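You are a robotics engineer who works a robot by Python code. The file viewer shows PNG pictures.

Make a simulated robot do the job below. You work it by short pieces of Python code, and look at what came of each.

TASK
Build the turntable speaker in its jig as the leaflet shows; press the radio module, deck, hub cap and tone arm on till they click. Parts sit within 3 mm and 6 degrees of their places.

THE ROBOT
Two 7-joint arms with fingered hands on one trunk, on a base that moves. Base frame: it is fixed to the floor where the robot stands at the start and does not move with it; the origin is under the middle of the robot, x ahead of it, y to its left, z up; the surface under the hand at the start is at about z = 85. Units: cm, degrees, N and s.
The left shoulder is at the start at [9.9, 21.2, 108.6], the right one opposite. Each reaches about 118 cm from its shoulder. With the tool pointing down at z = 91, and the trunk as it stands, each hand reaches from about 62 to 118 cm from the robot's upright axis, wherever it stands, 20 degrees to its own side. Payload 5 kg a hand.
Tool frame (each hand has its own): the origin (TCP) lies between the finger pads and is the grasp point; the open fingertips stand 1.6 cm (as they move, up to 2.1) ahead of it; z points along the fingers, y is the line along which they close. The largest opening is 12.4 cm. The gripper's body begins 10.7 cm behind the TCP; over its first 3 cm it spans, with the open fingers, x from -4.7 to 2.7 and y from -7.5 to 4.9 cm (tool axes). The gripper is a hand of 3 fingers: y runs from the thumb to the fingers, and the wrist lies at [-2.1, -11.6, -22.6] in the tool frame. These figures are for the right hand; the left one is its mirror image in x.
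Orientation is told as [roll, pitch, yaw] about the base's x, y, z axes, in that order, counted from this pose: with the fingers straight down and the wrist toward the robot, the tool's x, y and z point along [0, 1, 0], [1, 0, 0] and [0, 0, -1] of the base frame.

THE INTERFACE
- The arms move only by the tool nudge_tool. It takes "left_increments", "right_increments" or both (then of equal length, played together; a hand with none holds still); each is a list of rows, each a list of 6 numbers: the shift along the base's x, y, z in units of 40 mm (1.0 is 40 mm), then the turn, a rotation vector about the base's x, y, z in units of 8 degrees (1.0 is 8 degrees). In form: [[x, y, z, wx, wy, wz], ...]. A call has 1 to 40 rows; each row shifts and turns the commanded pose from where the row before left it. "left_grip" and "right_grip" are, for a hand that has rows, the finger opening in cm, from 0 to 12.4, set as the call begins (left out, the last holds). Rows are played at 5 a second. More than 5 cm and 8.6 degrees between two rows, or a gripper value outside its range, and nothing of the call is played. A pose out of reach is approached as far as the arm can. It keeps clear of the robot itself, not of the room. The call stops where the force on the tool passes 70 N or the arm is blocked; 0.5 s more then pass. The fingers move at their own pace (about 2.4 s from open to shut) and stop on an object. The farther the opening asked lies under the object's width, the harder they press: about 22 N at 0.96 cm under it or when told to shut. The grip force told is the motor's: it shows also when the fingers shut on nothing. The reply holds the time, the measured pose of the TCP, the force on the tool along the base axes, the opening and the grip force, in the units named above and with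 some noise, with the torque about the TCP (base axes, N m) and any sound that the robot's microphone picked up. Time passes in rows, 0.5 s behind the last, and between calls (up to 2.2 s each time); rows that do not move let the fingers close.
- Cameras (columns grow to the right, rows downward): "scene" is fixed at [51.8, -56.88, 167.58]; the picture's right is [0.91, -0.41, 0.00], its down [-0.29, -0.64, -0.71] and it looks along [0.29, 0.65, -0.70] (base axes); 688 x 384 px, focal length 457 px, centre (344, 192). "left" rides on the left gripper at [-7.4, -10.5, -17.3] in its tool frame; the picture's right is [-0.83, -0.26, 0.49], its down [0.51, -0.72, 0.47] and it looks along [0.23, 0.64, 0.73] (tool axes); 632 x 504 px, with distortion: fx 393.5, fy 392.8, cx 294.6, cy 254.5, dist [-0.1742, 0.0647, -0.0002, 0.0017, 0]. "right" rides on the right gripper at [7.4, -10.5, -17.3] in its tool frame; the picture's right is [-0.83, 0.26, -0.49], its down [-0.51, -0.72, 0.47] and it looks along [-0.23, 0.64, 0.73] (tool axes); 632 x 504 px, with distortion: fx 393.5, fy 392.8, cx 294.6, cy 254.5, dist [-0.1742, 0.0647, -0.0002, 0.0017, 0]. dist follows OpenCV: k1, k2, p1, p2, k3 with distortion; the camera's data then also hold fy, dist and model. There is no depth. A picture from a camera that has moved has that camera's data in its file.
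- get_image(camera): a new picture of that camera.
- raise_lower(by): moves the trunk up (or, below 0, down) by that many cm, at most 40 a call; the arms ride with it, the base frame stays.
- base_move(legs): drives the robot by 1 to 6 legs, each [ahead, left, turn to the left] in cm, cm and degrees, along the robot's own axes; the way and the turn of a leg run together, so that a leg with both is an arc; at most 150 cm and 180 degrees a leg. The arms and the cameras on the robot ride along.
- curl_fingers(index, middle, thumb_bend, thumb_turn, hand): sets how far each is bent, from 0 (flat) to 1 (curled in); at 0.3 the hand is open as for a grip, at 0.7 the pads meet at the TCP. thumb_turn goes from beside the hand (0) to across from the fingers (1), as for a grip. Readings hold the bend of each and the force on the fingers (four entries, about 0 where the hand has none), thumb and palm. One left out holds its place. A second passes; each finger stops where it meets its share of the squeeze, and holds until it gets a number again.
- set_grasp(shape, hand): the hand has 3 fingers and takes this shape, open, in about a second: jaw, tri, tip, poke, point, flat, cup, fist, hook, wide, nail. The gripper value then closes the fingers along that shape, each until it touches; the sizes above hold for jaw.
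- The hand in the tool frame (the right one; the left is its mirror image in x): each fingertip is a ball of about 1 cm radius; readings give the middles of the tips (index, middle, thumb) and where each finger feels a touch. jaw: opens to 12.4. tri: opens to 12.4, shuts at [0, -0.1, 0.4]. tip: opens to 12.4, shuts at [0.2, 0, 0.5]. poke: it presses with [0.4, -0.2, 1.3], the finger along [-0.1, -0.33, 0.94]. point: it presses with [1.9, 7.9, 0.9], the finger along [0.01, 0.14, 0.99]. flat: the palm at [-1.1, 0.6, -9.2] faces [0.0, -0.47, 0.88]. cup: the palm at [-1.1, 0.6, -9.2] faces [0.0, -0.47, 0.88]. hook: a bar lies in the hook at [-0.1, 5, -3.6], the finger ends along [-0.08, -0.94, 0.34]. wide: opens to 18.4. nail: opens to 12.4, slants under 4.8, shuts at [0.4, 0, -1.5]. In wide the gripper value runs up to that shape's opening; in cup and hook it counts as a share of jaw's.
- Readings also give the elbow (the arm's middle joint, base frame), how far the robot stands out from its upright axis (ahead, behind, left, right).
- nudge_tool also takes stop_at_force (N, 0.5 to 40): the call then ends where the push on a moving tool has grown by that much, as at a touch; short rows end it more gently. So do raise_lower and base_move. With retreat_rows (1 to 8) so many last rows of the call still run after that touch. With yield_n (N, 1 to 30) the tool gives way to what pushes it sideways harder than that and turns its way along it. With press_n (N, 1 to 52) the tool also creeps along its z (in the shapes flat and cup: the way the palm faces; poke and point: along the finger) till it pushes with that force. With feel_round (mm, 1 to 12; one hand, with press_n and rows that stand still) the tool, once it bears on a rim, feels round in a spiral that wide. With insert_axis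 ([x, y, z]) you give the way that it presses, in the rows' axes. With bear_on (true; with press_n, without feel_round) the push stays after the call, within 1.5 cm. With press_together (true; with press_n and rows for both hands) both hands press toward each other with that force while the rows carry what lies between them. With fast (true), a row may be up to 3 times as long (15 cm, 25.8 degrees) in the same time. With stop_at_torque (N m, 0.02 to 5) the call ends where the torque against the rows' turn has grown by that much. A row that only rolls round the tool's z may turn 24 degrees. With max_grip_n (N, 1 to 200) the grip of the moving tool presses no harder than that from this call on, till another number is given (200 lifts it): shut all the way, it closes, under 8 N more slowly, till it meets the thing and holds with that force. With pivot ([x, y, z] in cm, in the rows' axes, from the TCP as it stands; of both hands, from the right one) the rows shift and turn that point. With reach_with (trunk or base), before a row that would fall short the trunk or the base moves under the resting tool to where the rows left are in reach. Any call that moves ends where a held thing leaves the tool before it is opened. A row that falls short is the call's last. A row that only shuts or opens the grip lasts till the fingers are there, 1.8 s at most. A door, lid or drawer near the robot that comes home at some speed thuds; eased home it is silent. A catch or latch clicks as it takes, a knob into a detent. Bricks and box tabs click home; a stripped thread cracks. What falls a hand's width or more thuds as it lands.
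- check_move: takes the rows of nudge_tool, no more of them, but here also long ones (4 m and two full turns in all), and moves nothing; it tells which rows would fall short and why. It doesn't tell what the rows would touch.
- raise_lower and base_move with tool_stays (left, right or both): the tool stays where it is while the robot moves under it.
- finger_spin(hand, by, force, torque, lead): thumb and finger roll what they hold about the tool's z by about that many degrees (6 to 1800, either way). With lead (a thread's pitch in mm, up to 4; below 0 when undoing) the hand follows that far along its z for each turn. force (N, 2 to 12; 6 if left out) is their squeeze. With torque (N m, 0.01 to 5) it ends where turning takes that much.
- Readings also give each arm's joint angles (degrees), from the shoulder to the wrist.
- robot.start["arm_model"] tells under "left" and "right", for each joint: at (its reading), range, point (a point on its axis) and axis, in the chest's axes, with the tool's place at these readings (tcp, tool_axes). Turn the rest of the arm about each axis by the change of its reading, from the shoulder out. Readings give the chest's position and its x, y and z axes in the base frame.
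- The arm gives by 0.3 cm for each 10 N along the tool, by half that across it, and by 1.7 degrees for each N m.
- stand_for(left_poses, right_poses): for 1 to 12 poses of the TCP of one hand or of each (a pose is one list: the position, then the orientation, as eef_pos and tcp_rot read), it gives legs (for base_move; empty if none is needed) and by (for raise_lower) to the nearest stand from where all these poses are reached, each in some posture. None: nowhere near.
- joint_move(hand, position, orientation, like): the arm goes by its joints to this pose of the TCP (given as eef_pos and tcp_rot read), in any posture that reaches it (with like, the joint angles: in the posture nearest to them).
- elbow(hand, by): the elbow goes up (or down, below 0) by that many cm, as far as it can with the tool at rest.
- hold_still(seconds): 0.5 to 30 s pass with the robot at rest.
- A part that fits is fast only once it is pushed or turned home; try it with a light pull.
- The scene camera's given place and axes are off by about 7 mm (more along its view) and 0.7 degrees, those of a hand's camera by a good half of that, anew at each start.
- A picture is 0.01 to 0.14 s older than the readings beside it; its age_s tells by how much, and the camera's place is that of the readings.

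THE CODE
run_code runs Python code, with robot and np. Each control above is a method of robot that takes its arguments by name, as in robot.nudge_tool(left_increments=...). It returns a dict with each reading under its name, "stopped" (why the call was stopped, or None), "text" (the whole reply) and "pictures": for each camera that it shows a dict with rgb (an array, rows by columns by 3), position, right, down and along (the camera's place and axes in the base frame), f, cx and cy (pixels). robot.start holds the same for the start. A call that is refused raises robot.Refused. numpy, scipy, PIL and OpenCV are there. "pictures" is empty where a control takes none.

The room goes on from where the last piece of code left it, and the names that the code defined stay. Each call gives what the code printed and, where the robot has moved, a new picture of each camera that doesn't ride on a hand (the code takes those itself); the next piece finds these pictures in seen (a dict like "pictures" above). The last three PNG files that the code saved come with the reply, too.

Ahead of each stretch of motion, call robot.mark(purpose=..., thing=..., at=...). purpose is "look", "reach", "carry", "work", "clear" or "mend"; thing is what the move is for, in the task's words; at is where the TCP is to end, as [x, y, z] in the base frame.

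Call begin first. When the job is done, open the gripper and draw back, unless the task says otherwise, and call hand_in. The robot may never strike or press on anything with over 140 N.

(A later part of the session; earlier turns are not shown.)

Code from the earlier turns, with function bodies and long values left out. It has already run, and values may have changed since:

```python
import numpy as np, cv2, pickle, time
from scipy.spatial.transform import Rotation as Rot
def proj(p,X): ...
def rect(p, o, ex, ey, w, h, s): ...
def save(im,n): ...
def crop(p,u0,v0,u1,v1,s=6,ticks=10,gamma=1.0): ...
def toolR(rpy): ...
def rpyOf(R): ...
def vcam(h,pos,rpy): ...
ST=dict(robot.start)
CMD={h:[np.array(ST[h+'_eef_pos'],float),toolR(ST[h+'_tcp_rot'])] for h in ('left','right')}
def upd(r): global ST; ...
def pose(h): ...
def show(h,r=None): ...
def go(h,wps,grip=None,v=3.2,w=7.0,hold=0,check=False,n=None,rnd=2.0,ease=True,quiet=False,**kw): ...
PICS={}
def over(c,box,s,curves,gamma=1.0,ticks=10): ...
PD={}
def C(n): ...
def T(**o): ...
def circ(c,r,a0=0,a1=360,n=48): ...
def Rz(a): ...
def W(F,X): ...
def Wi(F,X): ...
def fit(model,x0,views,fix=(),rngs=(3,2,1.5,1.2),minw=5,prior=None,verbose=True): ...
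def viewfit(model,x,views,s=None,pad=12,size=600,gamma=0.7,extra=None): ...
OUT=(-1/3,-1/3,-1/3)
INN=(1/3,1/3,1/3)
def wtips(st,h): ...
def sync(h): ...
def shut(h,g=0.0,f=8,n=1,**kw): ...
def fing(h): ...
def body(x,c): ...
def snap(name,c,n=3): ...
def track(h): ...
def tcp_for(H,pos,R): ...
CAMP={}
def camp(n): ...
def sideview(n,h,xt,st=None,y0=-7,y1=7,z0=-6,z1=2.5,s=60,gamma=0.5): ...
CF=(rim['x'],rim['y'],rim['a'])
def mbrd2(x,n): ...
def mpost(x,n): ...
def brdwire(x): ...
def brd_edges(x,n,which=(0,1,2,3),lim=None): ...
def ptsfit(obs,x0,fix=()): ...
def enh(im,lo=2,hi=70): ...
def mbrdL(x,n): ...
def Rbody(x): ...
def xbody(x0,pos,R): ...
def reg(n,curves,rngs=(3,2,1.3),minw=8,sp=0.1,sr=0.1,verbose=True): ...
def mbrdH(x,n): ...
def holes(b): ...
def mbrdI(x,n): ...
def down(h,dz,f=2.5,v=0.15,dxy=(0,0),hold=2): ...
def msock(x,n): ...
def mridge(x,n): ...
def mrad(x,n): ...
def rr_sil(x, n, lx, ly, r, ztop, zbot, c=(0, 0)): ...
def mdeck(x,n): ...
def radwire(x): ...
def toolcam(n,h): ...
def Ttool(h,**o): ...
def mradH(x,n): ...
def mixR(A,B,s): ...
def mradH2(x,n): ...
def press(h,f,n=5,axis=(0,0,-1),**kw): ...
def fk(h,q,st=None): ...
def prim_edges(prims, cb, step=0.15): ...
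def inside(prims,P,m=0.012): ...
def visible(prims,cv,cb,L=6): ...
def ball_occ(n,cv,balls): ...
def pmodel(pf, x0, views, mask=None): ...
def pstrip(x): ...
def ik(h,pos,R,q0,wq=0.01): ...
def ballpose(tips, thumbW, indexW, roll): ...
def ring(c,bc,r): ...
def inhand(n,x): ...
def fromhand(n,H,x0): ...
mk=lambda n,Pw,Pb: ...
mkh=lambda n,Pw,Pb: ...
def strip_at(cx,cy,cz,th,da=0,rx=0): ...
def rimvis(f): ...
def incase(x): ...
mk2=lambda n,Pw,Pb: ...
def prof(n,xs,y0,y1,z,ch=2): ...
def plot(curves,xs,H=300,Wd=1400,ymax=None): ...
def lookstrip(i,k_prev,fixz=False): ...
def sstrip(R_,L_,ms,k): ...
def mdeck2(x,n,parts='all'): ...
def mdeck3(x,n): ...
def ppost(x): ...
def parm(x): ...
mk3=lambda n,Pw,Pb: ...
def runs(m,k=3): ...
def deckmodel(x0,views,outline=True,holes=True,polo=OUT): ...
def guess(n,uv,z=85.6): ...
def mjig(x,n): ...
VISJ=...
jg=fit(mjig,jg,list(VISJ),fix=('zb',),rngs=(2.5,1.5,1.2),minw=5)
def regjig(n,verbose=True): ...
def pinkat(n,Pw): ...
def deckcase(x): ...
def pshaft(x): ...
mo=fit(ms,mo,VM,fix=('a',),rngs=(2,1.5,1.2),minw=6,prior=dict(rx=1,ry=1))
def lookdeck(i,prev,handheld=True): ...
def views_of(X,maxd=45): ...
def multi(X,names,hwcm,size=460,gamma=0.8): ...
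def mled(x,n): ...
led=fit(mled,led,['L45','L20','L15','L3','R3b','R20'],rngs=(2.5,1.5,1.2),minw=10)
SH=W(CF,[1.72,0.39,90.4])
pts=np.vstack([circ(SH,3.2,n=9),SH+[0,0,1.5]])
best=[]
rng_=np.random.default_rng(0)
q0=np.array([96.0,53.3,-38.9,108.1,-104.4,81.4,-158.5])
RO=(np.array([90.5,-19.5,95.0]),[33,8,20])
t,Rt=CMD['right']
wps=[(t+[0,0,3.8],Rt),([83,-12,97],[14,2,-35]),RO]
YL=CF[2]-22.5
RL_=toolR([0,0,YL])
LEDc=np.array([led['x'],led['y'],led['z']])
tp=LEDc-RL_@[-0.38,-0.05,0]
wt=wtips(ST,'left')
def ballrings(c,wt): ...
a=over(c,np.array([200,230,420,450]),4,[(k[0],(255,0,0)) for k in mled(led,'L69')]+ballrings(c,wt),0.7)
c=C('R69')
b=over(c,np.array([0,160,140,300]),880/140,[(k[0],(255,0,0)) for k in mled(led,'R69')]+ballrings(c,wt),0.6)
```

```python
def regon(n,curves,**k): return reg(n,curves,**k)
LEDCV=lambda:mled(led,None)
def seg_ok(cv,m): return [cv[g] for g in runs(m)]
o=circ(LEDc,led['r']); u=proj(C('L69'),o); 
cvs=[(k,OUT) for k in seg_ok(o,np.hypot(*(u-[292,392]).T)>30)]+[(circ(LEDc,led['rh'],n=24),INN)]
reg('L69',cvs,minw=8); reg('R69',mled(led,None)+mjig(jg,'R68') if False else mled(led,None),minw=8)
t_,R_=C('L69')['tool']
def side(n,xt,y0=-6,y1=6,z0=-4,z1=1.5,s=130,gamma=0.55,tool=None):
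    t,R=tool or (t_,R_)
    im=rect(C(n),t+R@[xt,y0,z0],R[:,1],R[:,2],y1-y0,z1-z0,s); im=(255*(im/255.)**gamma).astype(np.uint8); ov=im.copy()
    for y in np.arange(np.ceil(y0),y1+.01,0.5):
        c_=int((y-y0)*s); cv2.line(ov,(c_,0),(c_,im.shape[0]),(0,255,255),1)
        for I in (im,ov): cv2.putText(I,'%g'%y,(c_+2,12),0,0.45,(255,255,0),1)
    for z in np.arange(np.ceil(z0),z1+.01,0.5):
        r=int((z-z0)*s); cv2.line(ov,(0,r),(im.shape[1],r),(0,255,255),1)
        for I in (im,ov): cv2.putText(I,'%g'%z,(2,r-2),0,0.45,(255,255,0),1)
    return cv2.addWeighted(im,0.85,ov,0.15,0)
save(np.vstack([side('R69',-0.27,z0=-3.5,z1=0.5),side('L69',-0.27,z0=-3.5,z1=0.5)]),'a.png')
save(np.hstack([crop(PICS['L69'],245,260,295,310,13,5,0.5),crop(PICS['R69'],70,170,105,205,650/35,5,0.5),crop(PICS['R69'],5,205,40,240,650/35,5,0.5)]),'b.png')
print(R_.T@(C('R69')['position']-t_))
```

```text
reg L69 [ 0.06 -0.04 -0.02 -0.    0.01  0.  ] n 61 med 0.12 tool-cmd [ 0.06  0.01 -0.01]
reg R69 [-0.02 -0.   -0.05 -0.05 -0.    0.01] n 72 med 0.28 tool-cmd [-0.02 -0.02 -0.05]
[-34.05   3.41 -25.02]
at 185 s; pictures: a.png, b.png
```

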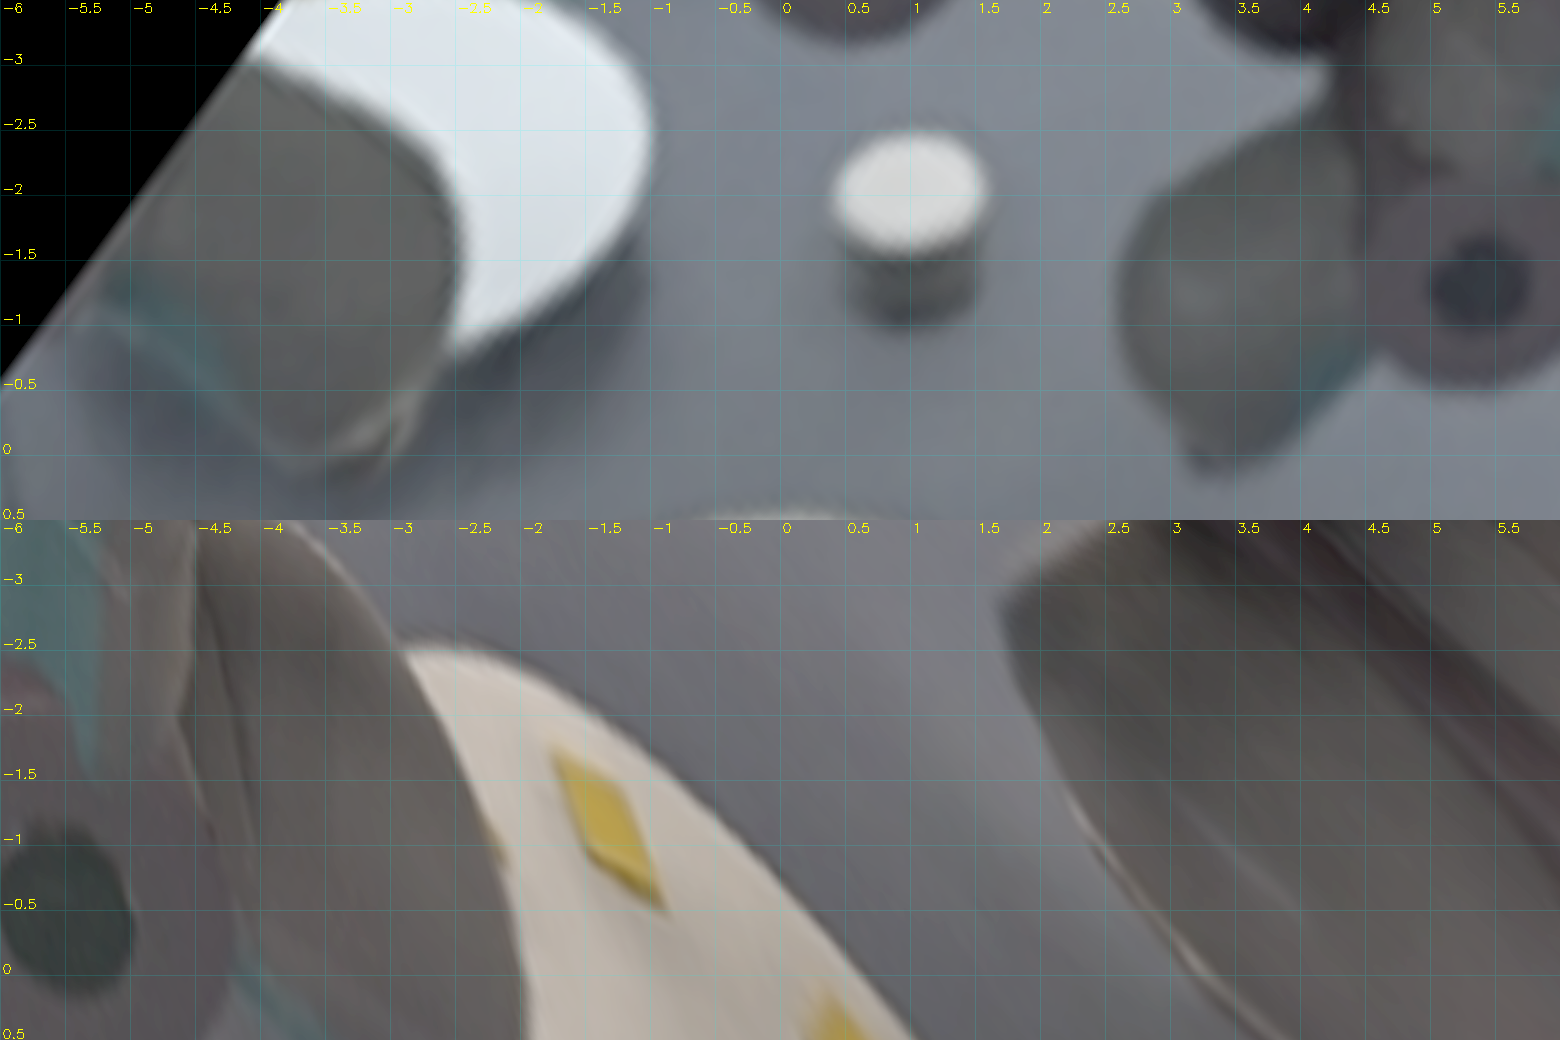

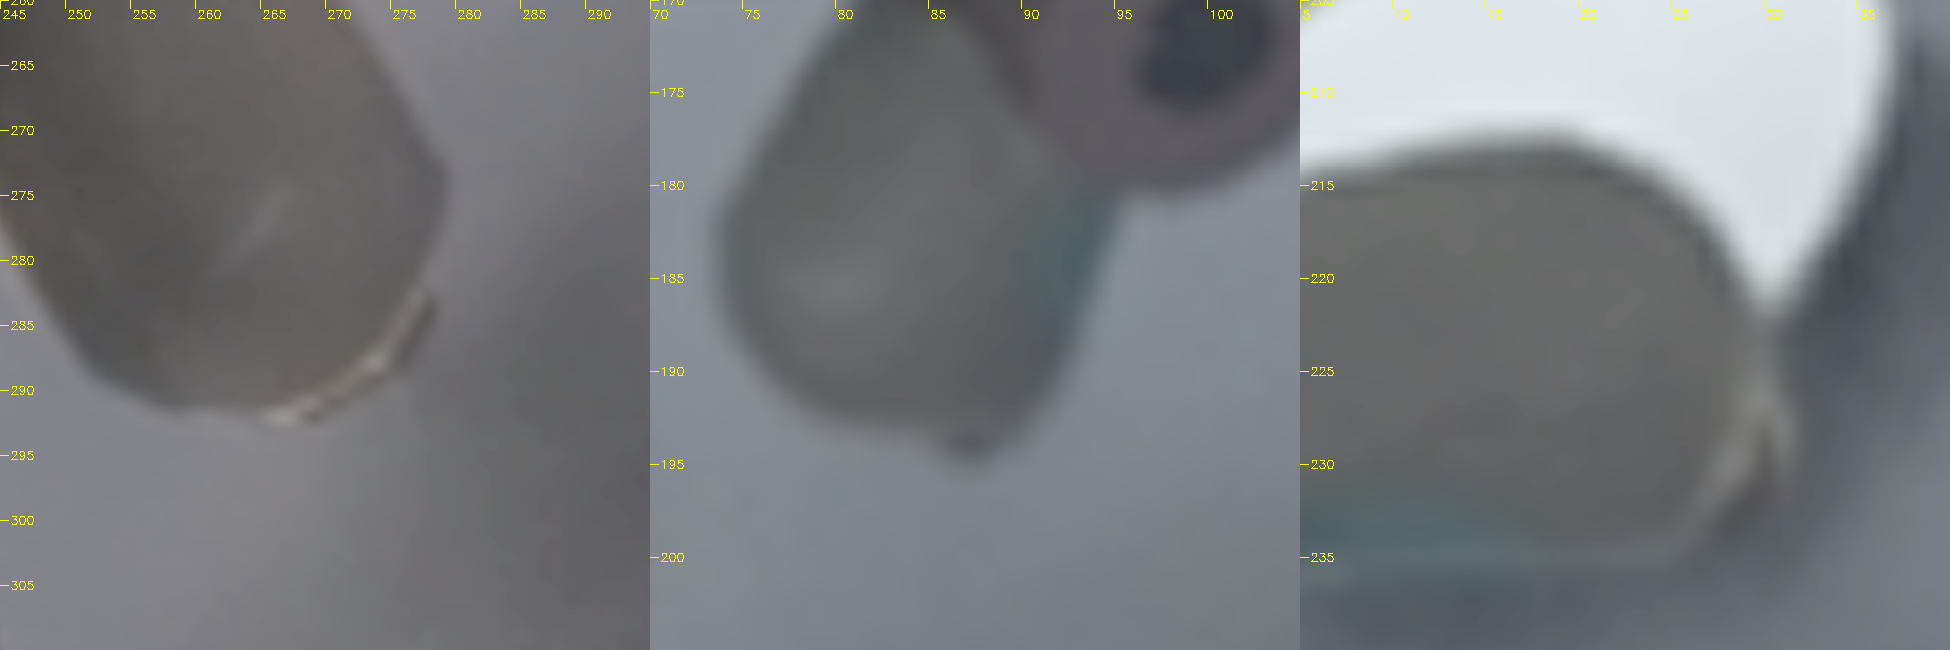

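```python
for uvL in [(278.3,284),(276,288.5),(268.5,292.7)]:
    X,e=T(L69=uvL,R69=(87.3,194.5)); print(R_.T@(X-t_),e)
print('disc in tool',R_.T@(LEDc-t_))
off=t_-CMD['left'][0]; Rerr=R_@CMD['left'][1].T; print(off,np.degrees(Rot.from_matrix(Rerr).as_rotvec()))
Rc=Rerr.T@RL_
tg=LEDc-RL_@[-0.28,0.04,0]; tg[2]=85.68
go('left',[(tg-off+[0,0,0.6],Rc),(tg-off,Rc)],v=0.55,rnd=0.2,hold=2,stop_at_force=3); fing('left')
snap('L70','left'); snap('R70','right'); PD['R70']=PD['R69'].copy(); PD['L70']=PD['L69'].copy()
def discvis(n,x,rad,wt,rads=(1.05,1.25),k=48):
    cv=circ((x['x'],x['y'],x['z']),rad,n=k) if 'rx' not in x else body(x,circ((0,0,0),rad,n=k))
    return cv,~ball_occ(n,cv,[(wt[0],rads[0]),(wt[2],rads[1])])
wt=wtips(ST,'left')
o,m=discvis('L70',led,led['r'],wt); m&=~ball_occ('L70',o,[(wt[2]+R_@[0,-1.5,-0.7],1.4)])
reg('L70',[(k,OUT) for k in seg_ok(o,m)]+[(circ(LEDc,led['rh'],n=24),INN)],minw=8)
t_,R_=C('L70')['tool']; print('disc in tool',R_.T@(LEDc-t_))
save(np.vstack([side('R70',-0.27,z0=-3,z1=2.5,s=110),]),'a.png')
save(crop(PICS['L70'],220,240,370,430,6,10,0.7),'b.png')
```

```text
[-0.62  3.21 -0.17] 0.1
[-0.31  3.21  0.07] 0.1
[0.23 3.28 0.33] 2.0
disc in tool [-0.4  -0.13  2.34]
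[ 0.06  0.01 -0.01] [-0.34 -0.53  0.23]
t 187.4 left pos [89.09, 7.98, 85.76] rot [-0.1, -0.1, -13.9] F [-0.3, 0.9, 0.9] T [0.01, 0.01, -0.02] w 5.06 g 0.1 stop None
    left joints allow a turn about the tool's z of: [140.0, -160.0]
   tips [[-0.27, 3.57, -1.29], [1.35, -0.46, -5.68], [-0.27, -3.49, -1.53]] ff [0.0, 0.0, 0.0, 0.1, 0.2, 0.0] world [[92.49, 6.86, 87.06], [88.96, 9.41, 91.44], [85.64, 8.56, 87.28]]
reg L70 [ 0.02 -0.03  0.03  0.01  0.   -0.  ] n 62 med 0.11 tool-cmd [0.01 0.   0.06]
disc in tool [-0.26  0.09 -0.5 ]
at 187 s; pictures: scene, a.png, b.png
```

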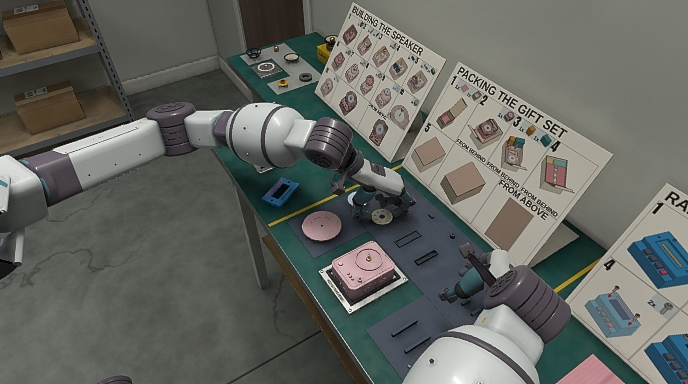

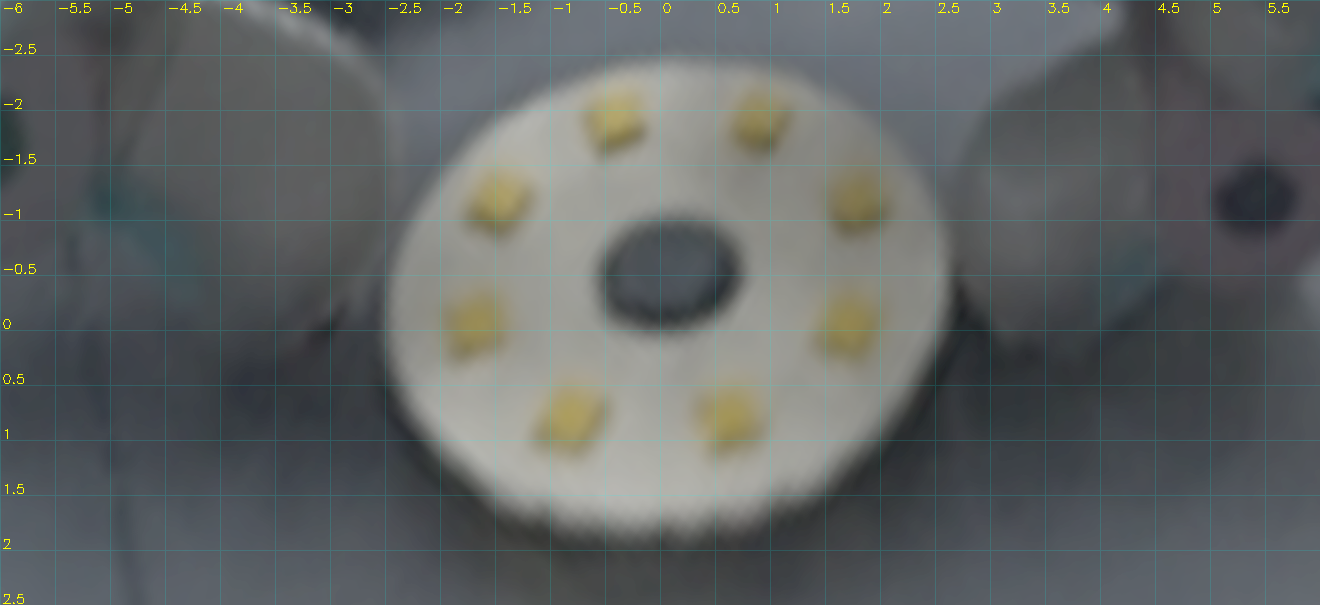

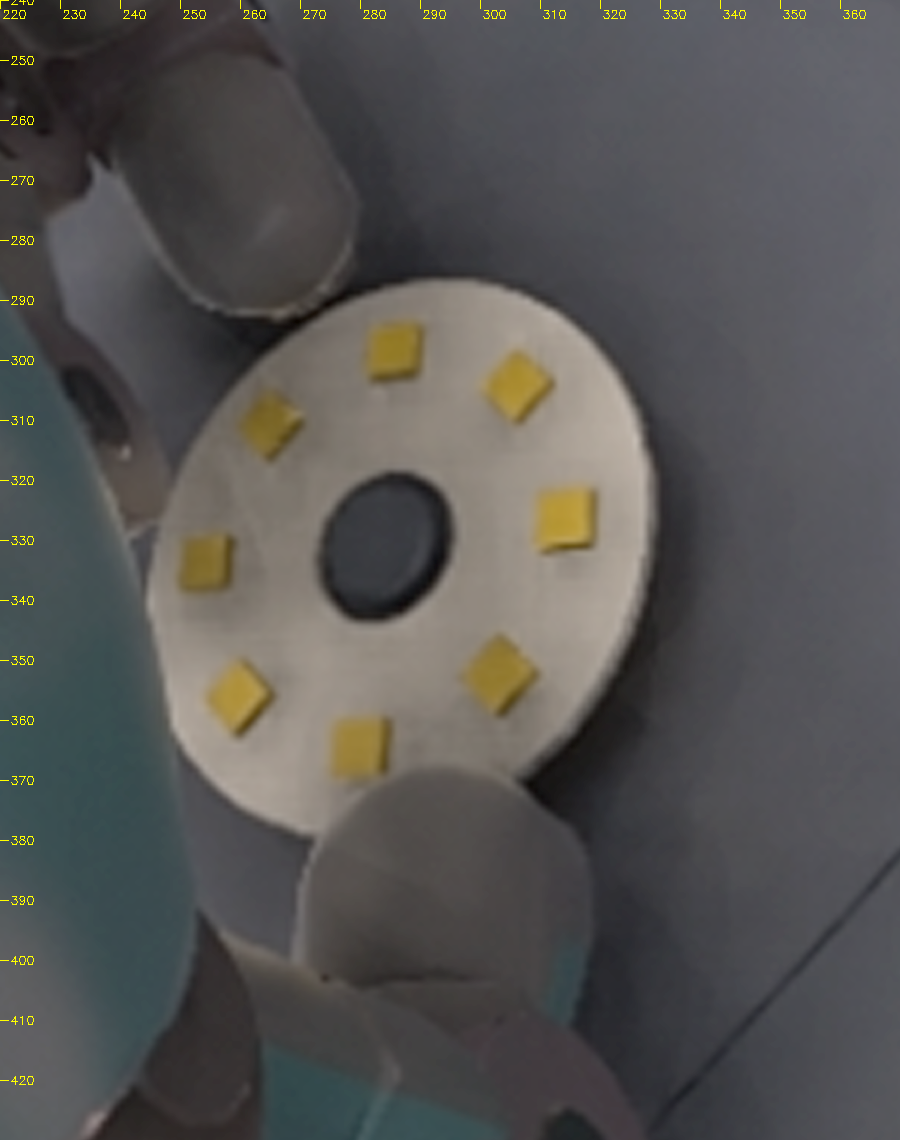

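```python
go('left',[(CMD['left'][0]+[0,0,-0.16],None)],n=1,ease=False,quiet=True)
shut('left',2.8,4); print(ST.get('left_touch'))
snap('L71','left'); snap('R71','right'); PD['R71']=PD['R69'].copy(); PD['L71']=PD['L70'].copy()
def mring(x0,views,wt,R,holes=True):
    it={}
    for n in views:
        L=[]
        cv=circ((0,0,0),x0['r']); Pw=body(x0,cv)
        occ=[(wt[0],1.05),(wt[2],1.25),(wt[2]+R@[0,-1.0,-0.5],1.3),(wt[2]+R@[0,-2,-1.0],1.45),(wt[0]+R@[0,1.0,-0.5],1.1)]
        uv=proj(C(n),Pw); m=~ball_occ(n,Pw,occ)&(uv[:,0]>4)&(uv[:,1]>4)
        if n[0]=='L': m&=(uv[:,0]>np.interp(uv[:,1],[280,330,400,440],[222,246,256,256]))
        L+=[(cv[g],OUT) for g in runs(m)]
        if holes:
            cv=circ((0,0,0),x0['rh'],n=24); m=~ball_occ(n,body(x0,cv),occ); L+=[(cv[g],INN) for g in runs(m)]
        it[n]=L
    return lambda x,n:[(body(x,c),p) for c,p in it[n]]
l0=dict(led,a=CF[2],rx=0,ry=0)
mr=mring(l0,['L71','R71'],wtips(ST,'left'),pose('left')[1]); l71=fit(mr,l0,['L71','R71'],fix=('a','r','rh'),rngs=(3,2,1.3),minw=8)
t_,R_=C('L71')['tool']; print('disc in tool',R_.T@(np.array([l71['x'],l71['y'],l71['z']])-t_))
save(side('R71',-0.27,z0=-3,z1=2.5,s=110),'a.png')
save(over(C('L71'),np.array([220,240,370,430]),6,[(k[0],(255,0,0)) for k in mr(l71,'L71')],0.7),'b.png')
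```

```text
t 189.1 left pos [89.1, 7.98, 85.66] rot [-0.1, -0.1, -13.9] F [0.3, 0.3, 0.6] T [-0.02, -0.02, -0.01] w 4.0 g 3.6 stop None
    left joints allow a turn about the tool's z of: [140.0, -160.0]
   tips [[-0.43, 3.06, -1.59], [1.28, -0.55, -6.36], [-0.25, -3.15, -1.64]] ff [2.7, 0.0, 0.0, 0.1, 4.1, 0.0] world [[91.97, 6.83, 87.26], [88.87, 9.37, 92.02], [85.98, 8.5, 87.29]]
[[-0.11, 2.31, -0.71], None, [-0.49, -2.48, -0.7]]
{'x': 89.134, 'y': 7.595, 'z': 86.254, 'r': 2.512, 'rh': 0.686, 'a': 8.565, 'rx': 0.329, 'ry': 0.458} med 0.08 113
disc in tool [-0.32  0.05 -0.64]
at 189 s; pictures: scene, a.png, b.png
```

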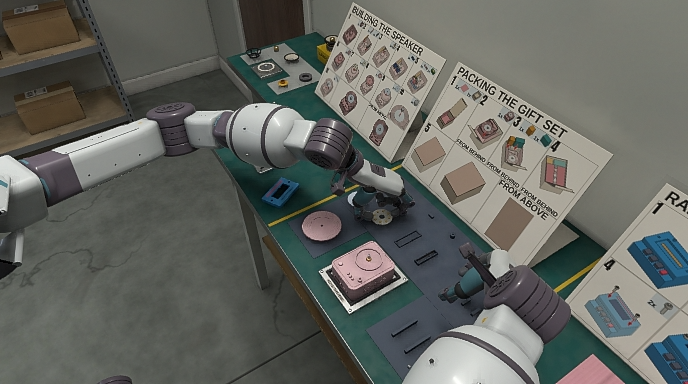

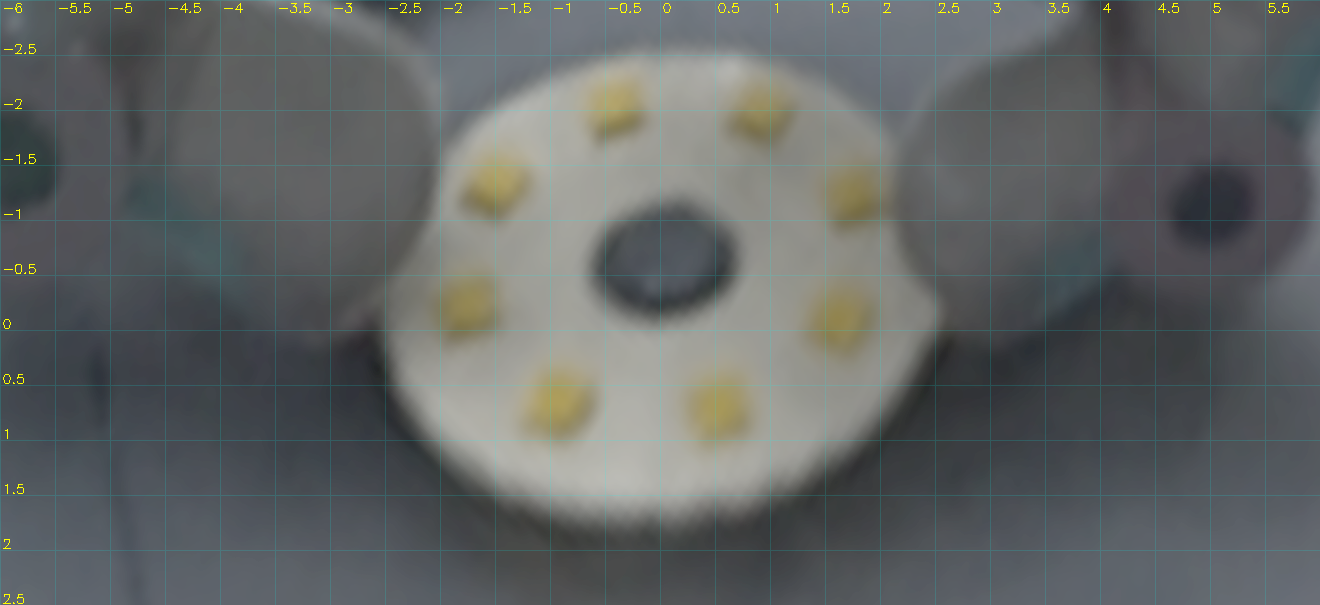

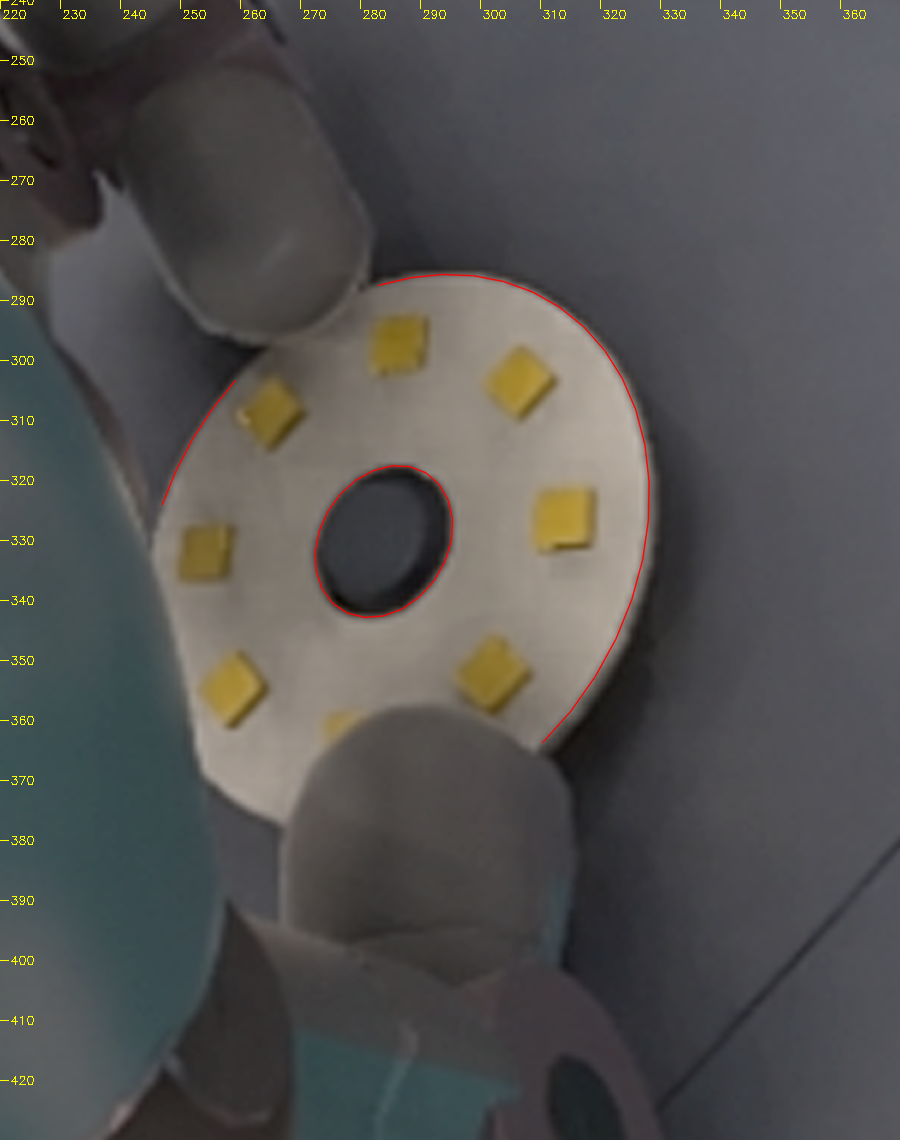

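```python
Hl=inhand('L71',l71)
robot.mark(purpose='carry',thing='LED ring',at=[79.7,-4.4,89.7])
go('left',[(CMD['left'][0]+[0,0,1.6],None)],v=0.6,hold=2); fing('left'); print(ST.get('left_touch'))
snap('L72','left'); snap('R72','right'); PD['R72']=PD['R69'].copy(); PD['L72']=PD['L70'].copy()
l0=fromhand('L72',Hl,l71); print({k:round(float(l0[k]),2) for k in ('x','y','z','rx','ry')})
mr=mring(l0,['L72','R72'],wtips(ST,'left'),pose('left')[1]); l72=fit(mr,l0,['L72','R72'],fix=('a','r','rh'),rngs=(3,2,1.3),minw=8)
t_,R_=C('L72')['tool']; print('disc in tool',R_.T@(np.array([l72['x'],l72['y'],l72['z']])-t_))
save(side('R72',-0.27,z0=-3,z1=2.5,s=110),'a.png')
save(over(C('L72'),np.array([220,240,370,430]),6,[(k[0],(255,0,0)) for k in mr(l72,'L72')],0.7),'b.png')
```

```text
t 190.9 left pos [89.13, 7.96, 87.05] rot [-0.1, -0.1, -13.9] F [-0.6, -0.1, 0.7] T [-0.02, 0.01, -0.01] w 3.95 g 4.1 stop None
    left joints allow a turn about the tool's z of: [140.0, -160.0]
   tips [[-0.43, 3.06, -1.59], [1.27, -0.35, -6.59], [-0.25, -3.15, -1.64]] ff [2.9, 0.0, 0.1, 0.0, 4.8, 0.0] world [[92.0, 6.81, 88.65], [89.09, 9.29, 93.64], [86.01, 8.48, 88.68]]
[[-0.01, 2.37, -0.58], None, [-0.39, -2.45, -0.61]]
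{'x': 89.14, 'y': 7.59, 'z': 87.78, 'rx': 0.33, 'ry': 0.46}
{'x': 89.081, 'y': 7.575, 'z': 87.762, 'r': 2.512, 'rh': 0.686, 'a': 8.565, 'rx': -1.918, 'ry': -0.563} med 0.32 105
disc in tool [-0.35 -0.   -0.62]
at 191 s; pictures: scene, a.png, b.png
```

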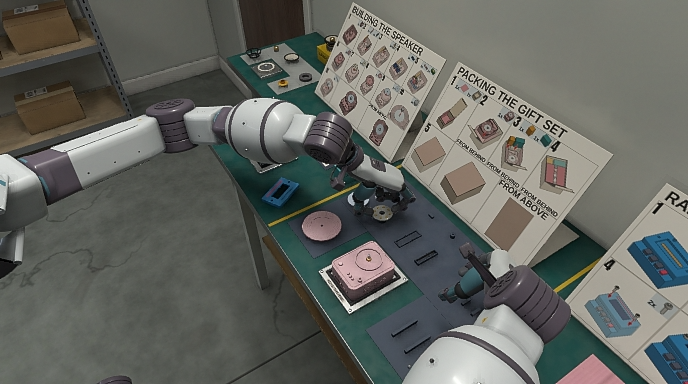

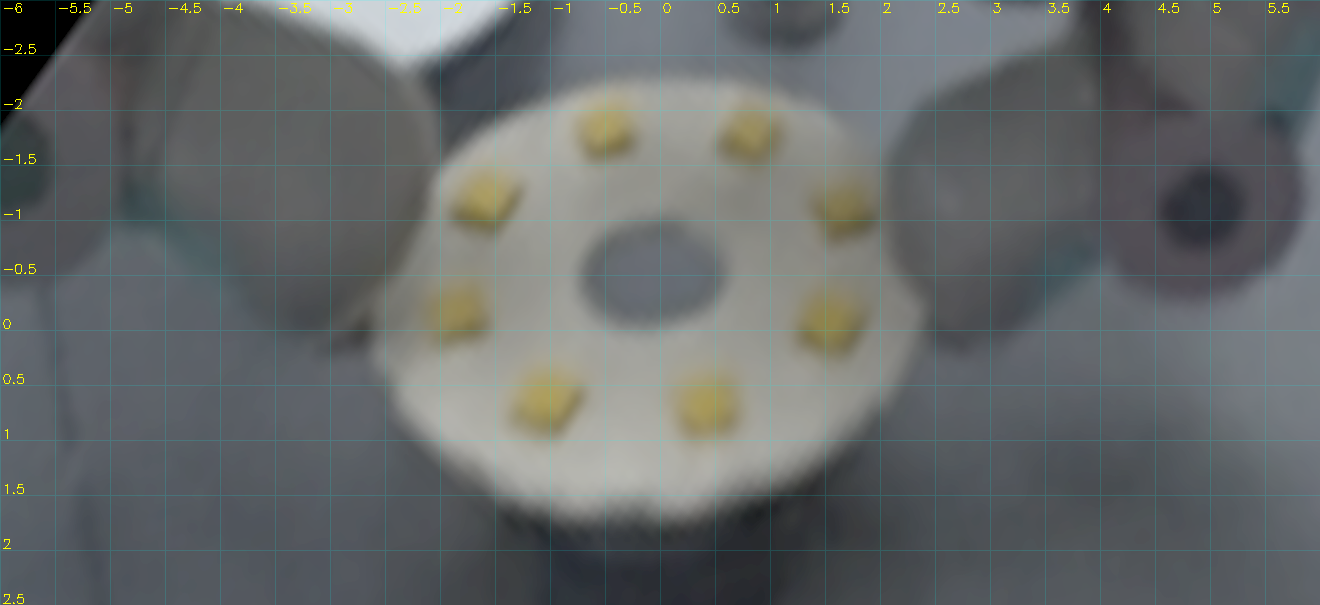

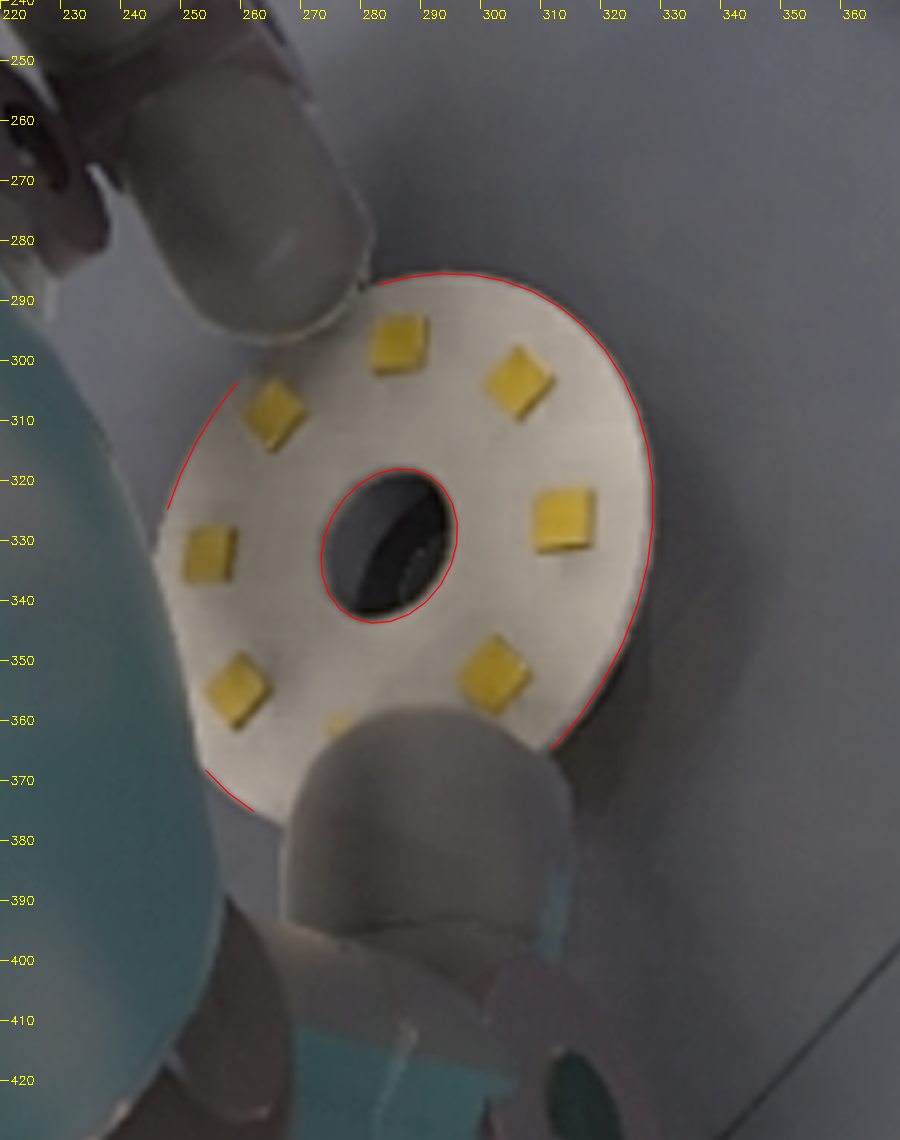

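```python
Hl=inhand('L72',dict(l72,rx=-1.5,ry=-0.3))
RC=W(CF,[1.67,0.36,0])
tP,RP=tcp_for(Hl,[RC[0],RC[1],91.75],Rz(CF[2])); print(tP,rpyOf(RP))
off=np.array([0.03,0.0,0.03])
p0=CMD['left'][0].copy()
go('left',[([88.3,6.8,92.8],None),(tP+[0.5,0.7,1.7],RP),(tP-off+[0,0,0.6],RP),(tP-off,RP)],v=1.8,rnd=1.5,hold=3); fing('left'); track('left'); print(ST.get('left_touch'))
snap('L73','left'); snap('R73','right'); PD['R73']=PD['R69'].copy()
save(cv2.resize(PICS['L73']['rgb'],None,fx=2,fy=2,interpolation=cv2.INTER_CUBIC),'a.png')
save(crop(PICS['R73'],0,270,200,500,4.5,10,0.7),'b.png')
```

```text
[79.63 -4.4  91.13] [  1.18   0.75 -13.9 ]
t 194.4 left pos [79.54, -4.41, 91.0] rot [1.2, 0.6, -13.8] F [0.1, -0.2, -0.5] T [0.02, 0.0, -0.02] w 3.95 g 3.8 stop None
    left joints allow a turn about the tool's z of: [200.0, -130.0]
   tips [[-0.43, 3.06, -1.59], [1.27, -0.35, -6.59], [-0.25, -3.15, -1.64]] ff [2.7, 0.0, 0.0, 0.1, 4.8, 0.0] world [[82.42, -5.59, 92.55], [79.54, -3.24, 97.62], [76.43, -3.94, 92.67]]
   meas-cmd [-0.06 -0.01 -0.1 ] mean [-0.06  0.05 -0.05] rot err [-0.01 -0.16  0.1 ]
[[-0.03, 2.38, -0.55], None, [-0.3, -2.41, -0.63]]
at 194 s; pictures: scene, a.png, b.png
```

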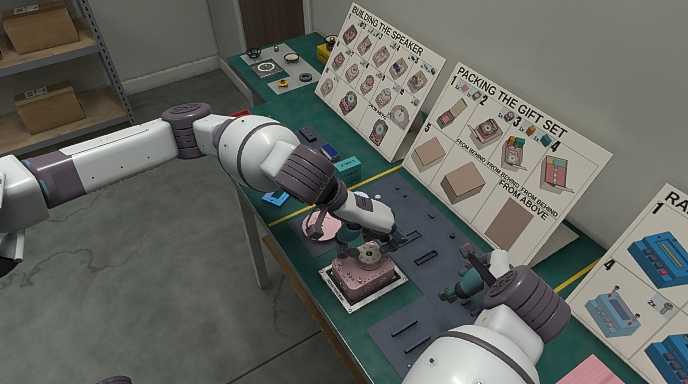

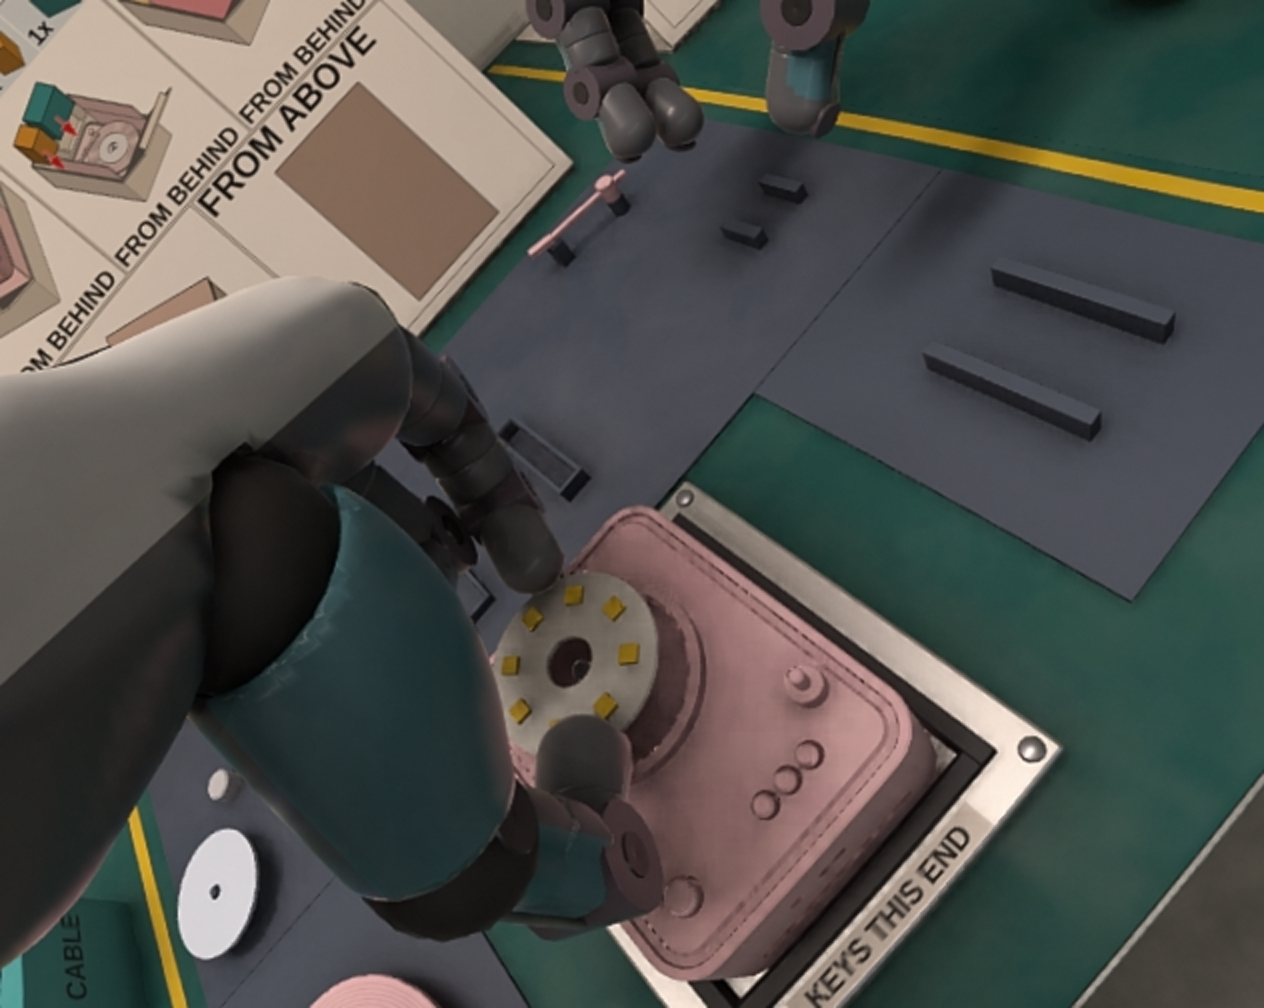

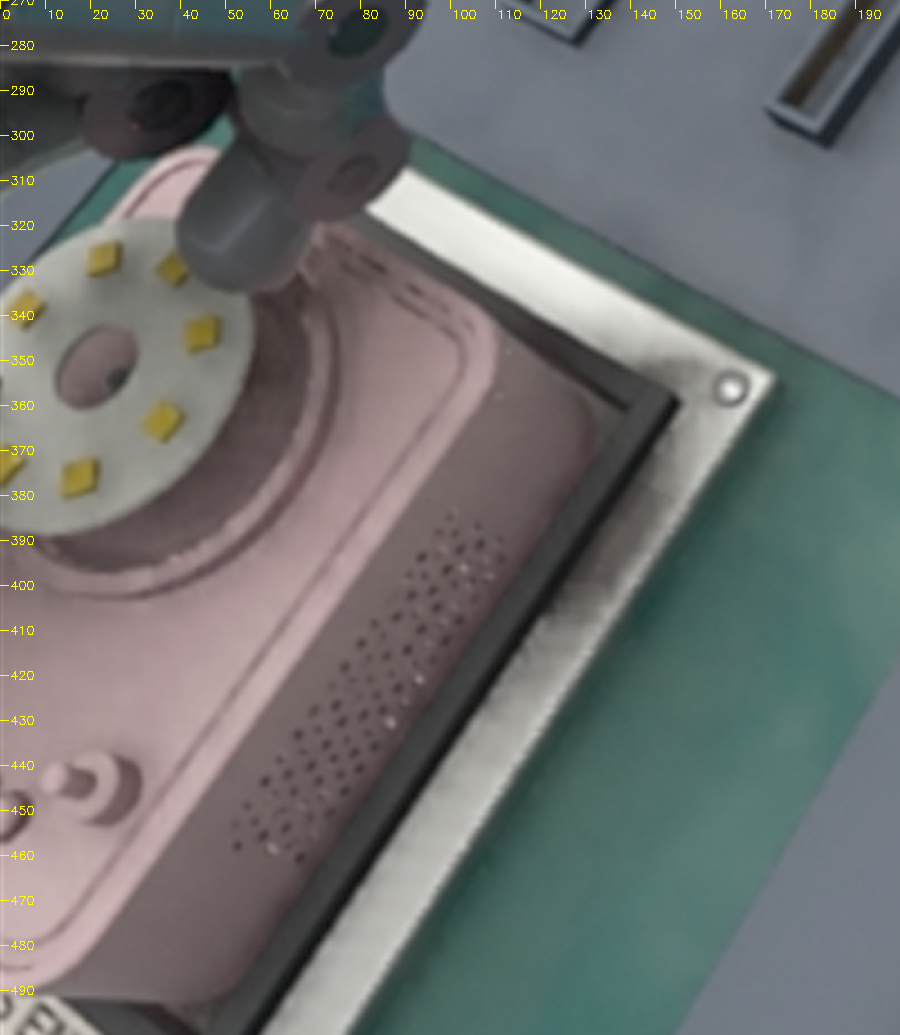

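```python
def regjig2(n,spec,verbose=True,x0=None):
    VISJ[n]=spec; CAMP.pop(n,None)
    if x0 is not None: PD[n]=np.array(x0,float)
    return reg(n,mjig(jg,n),rngs=(3,2,1.3),minw=5,verbose=verbose)
SPEC_L=([(1,-1),(-1,-1)],[(2,0.45,0.97),(3,0.03,0.97)],[(2,0.4,0.95),(3,0.05,0.9)])
SPEC_R=([(1,-1)],[(0,0.03,0.75),(3,0.2,0.97)],[(3,0.15,0.95)])
SPEC_R0=([(1,-1),(1,1)],[(0,0.03,0.97),(3,0.2,0.97)],[(3,0.15,0.95)])
regjig2('R68',SPEC_R0,x0=PD['R69']); regjig2('R73',SPEC_R,x0=PD['R68']); regjig2('L73',SPEC_L,x0=np.zeros(6))
def mrr(x,n):
    c=camp(n); a=np.degrees(np.arctan2(c[1]-x['y'],c[0]-x['x'])); C_=(x['x'],x['y'],x['z']); Ct=(x['x'],x['y'],x['z']+x['hr'])
    return [(circ(Ct,x['ri'],a+115,a+245,n=16),INN),(circ(C_,x['ri'],a+115,a+245,n=16),OUT),(circ(Ct,x['ro'],a-65,a+65,n=16),OUT),(circ(C_,x['ro'],a-65,a+65,n=16),INN)]
rg=dict(x=RC[0],y=RC[1],z=89.7,hr=0.32,ri=2.55,ro=2.92)
rg=fit(mrr,rg,['L68','R68'],rngs=(2,1.5,1.2),minw=5); print(Wi(CF,[rg['x'],rg['y'],rg['z']]))
ms=pmodel(pshaft,mo,['L68','R68'],lambda n,Pw,Pb:Pw[:,2]>89.85); mo2=fit(ms,mo,['L68','R68'],fix=('a','rx','ry','r0','z'),rngs=(2,1.5,1.2),minw=6); print(Wi(CF,body(mo2,[0,0,mo2['h2']])))
l0=fromhand('L73',Hl,l72); 
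mr=mring(l0,['L73','R73'],wtips(ST,'left'),pose('left')[1]); l73=fit(mr,l0,['L73','R73'],fix=('a','r','rh'),rngs=(3,2,1.3),minw=6)
def dcase(x): print('   in case',Wi(CF,[x['x'],x['y'],x['z']]).round(3),'rx',round(x['rx'],2),'ry',round(x['ry'],2))
dcase(l0); dcase(l73)
save(np.hstack([viewfit(mrr,rg,['L68','R68'],size=600,extra=ms(mo2,'L68')),viewfit(mr,l73,['R73'],size=600)]),'a.png')
save(over(C('L73'),np.array([230,260,440,470]),5,[(k[0],(255,0,0)) for k in mr(l73,'L73')]+[(k[0],(0,255,255)) for k in mrr(rg,'L73')],0.6),'b.png')
```

```text
reg R68 [ 0.01 -0.08  0.    0.01 -0.    0.03] n 78 med 0.14 tool-cmd [ 0.17 -0.1  -1.16]
reg R73 [ 0.05 -0.06 -0.04 -0.01 -0.03  0.01] n 63 med 0.15 tool-cmd [-0.01 -0.09 -0.03]
reg L73 [ 0.06 -0.02 -0.02 -0.01  0.03  0.05] n 82 med 0.42 tool-cmd [ 0.05 -0.02 -0.06]
{'x': 79.583, 'y': -4.77, 'z': 89.738, 'hr': 0.318, 'ri': 2.535, 'ro': 2.942} med 0.17 134
[ 1.7   0.34 89.74]
{'x': 79.607, 'y': -4.711, 'z': 89.16, 'a': 0.0, 'rx': 0.359, 'ry': -0.288, 'r0': 1.163, 'r1': 0.473, 'h1': 0.954, 'r2': 0.278, 'h2': 1.85} med 0.18 79
[ 1.72  0.38 91.01]
{'x': 79.622, 'y': -4.756, 'z': 91.636, 'r': 2.512, 'rh': 0.686, 'a': 8.712, 'rx': 2.296, 'ry': 1.135} med 0.22 94
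   in case [ 1.69  0.34 91.66] rx -0.05 ry -0.12
   in case [ 1.74  0.35 91.64] rx 2.3 ry 1.14
at 194 s; pictures: a.png, b.png
```

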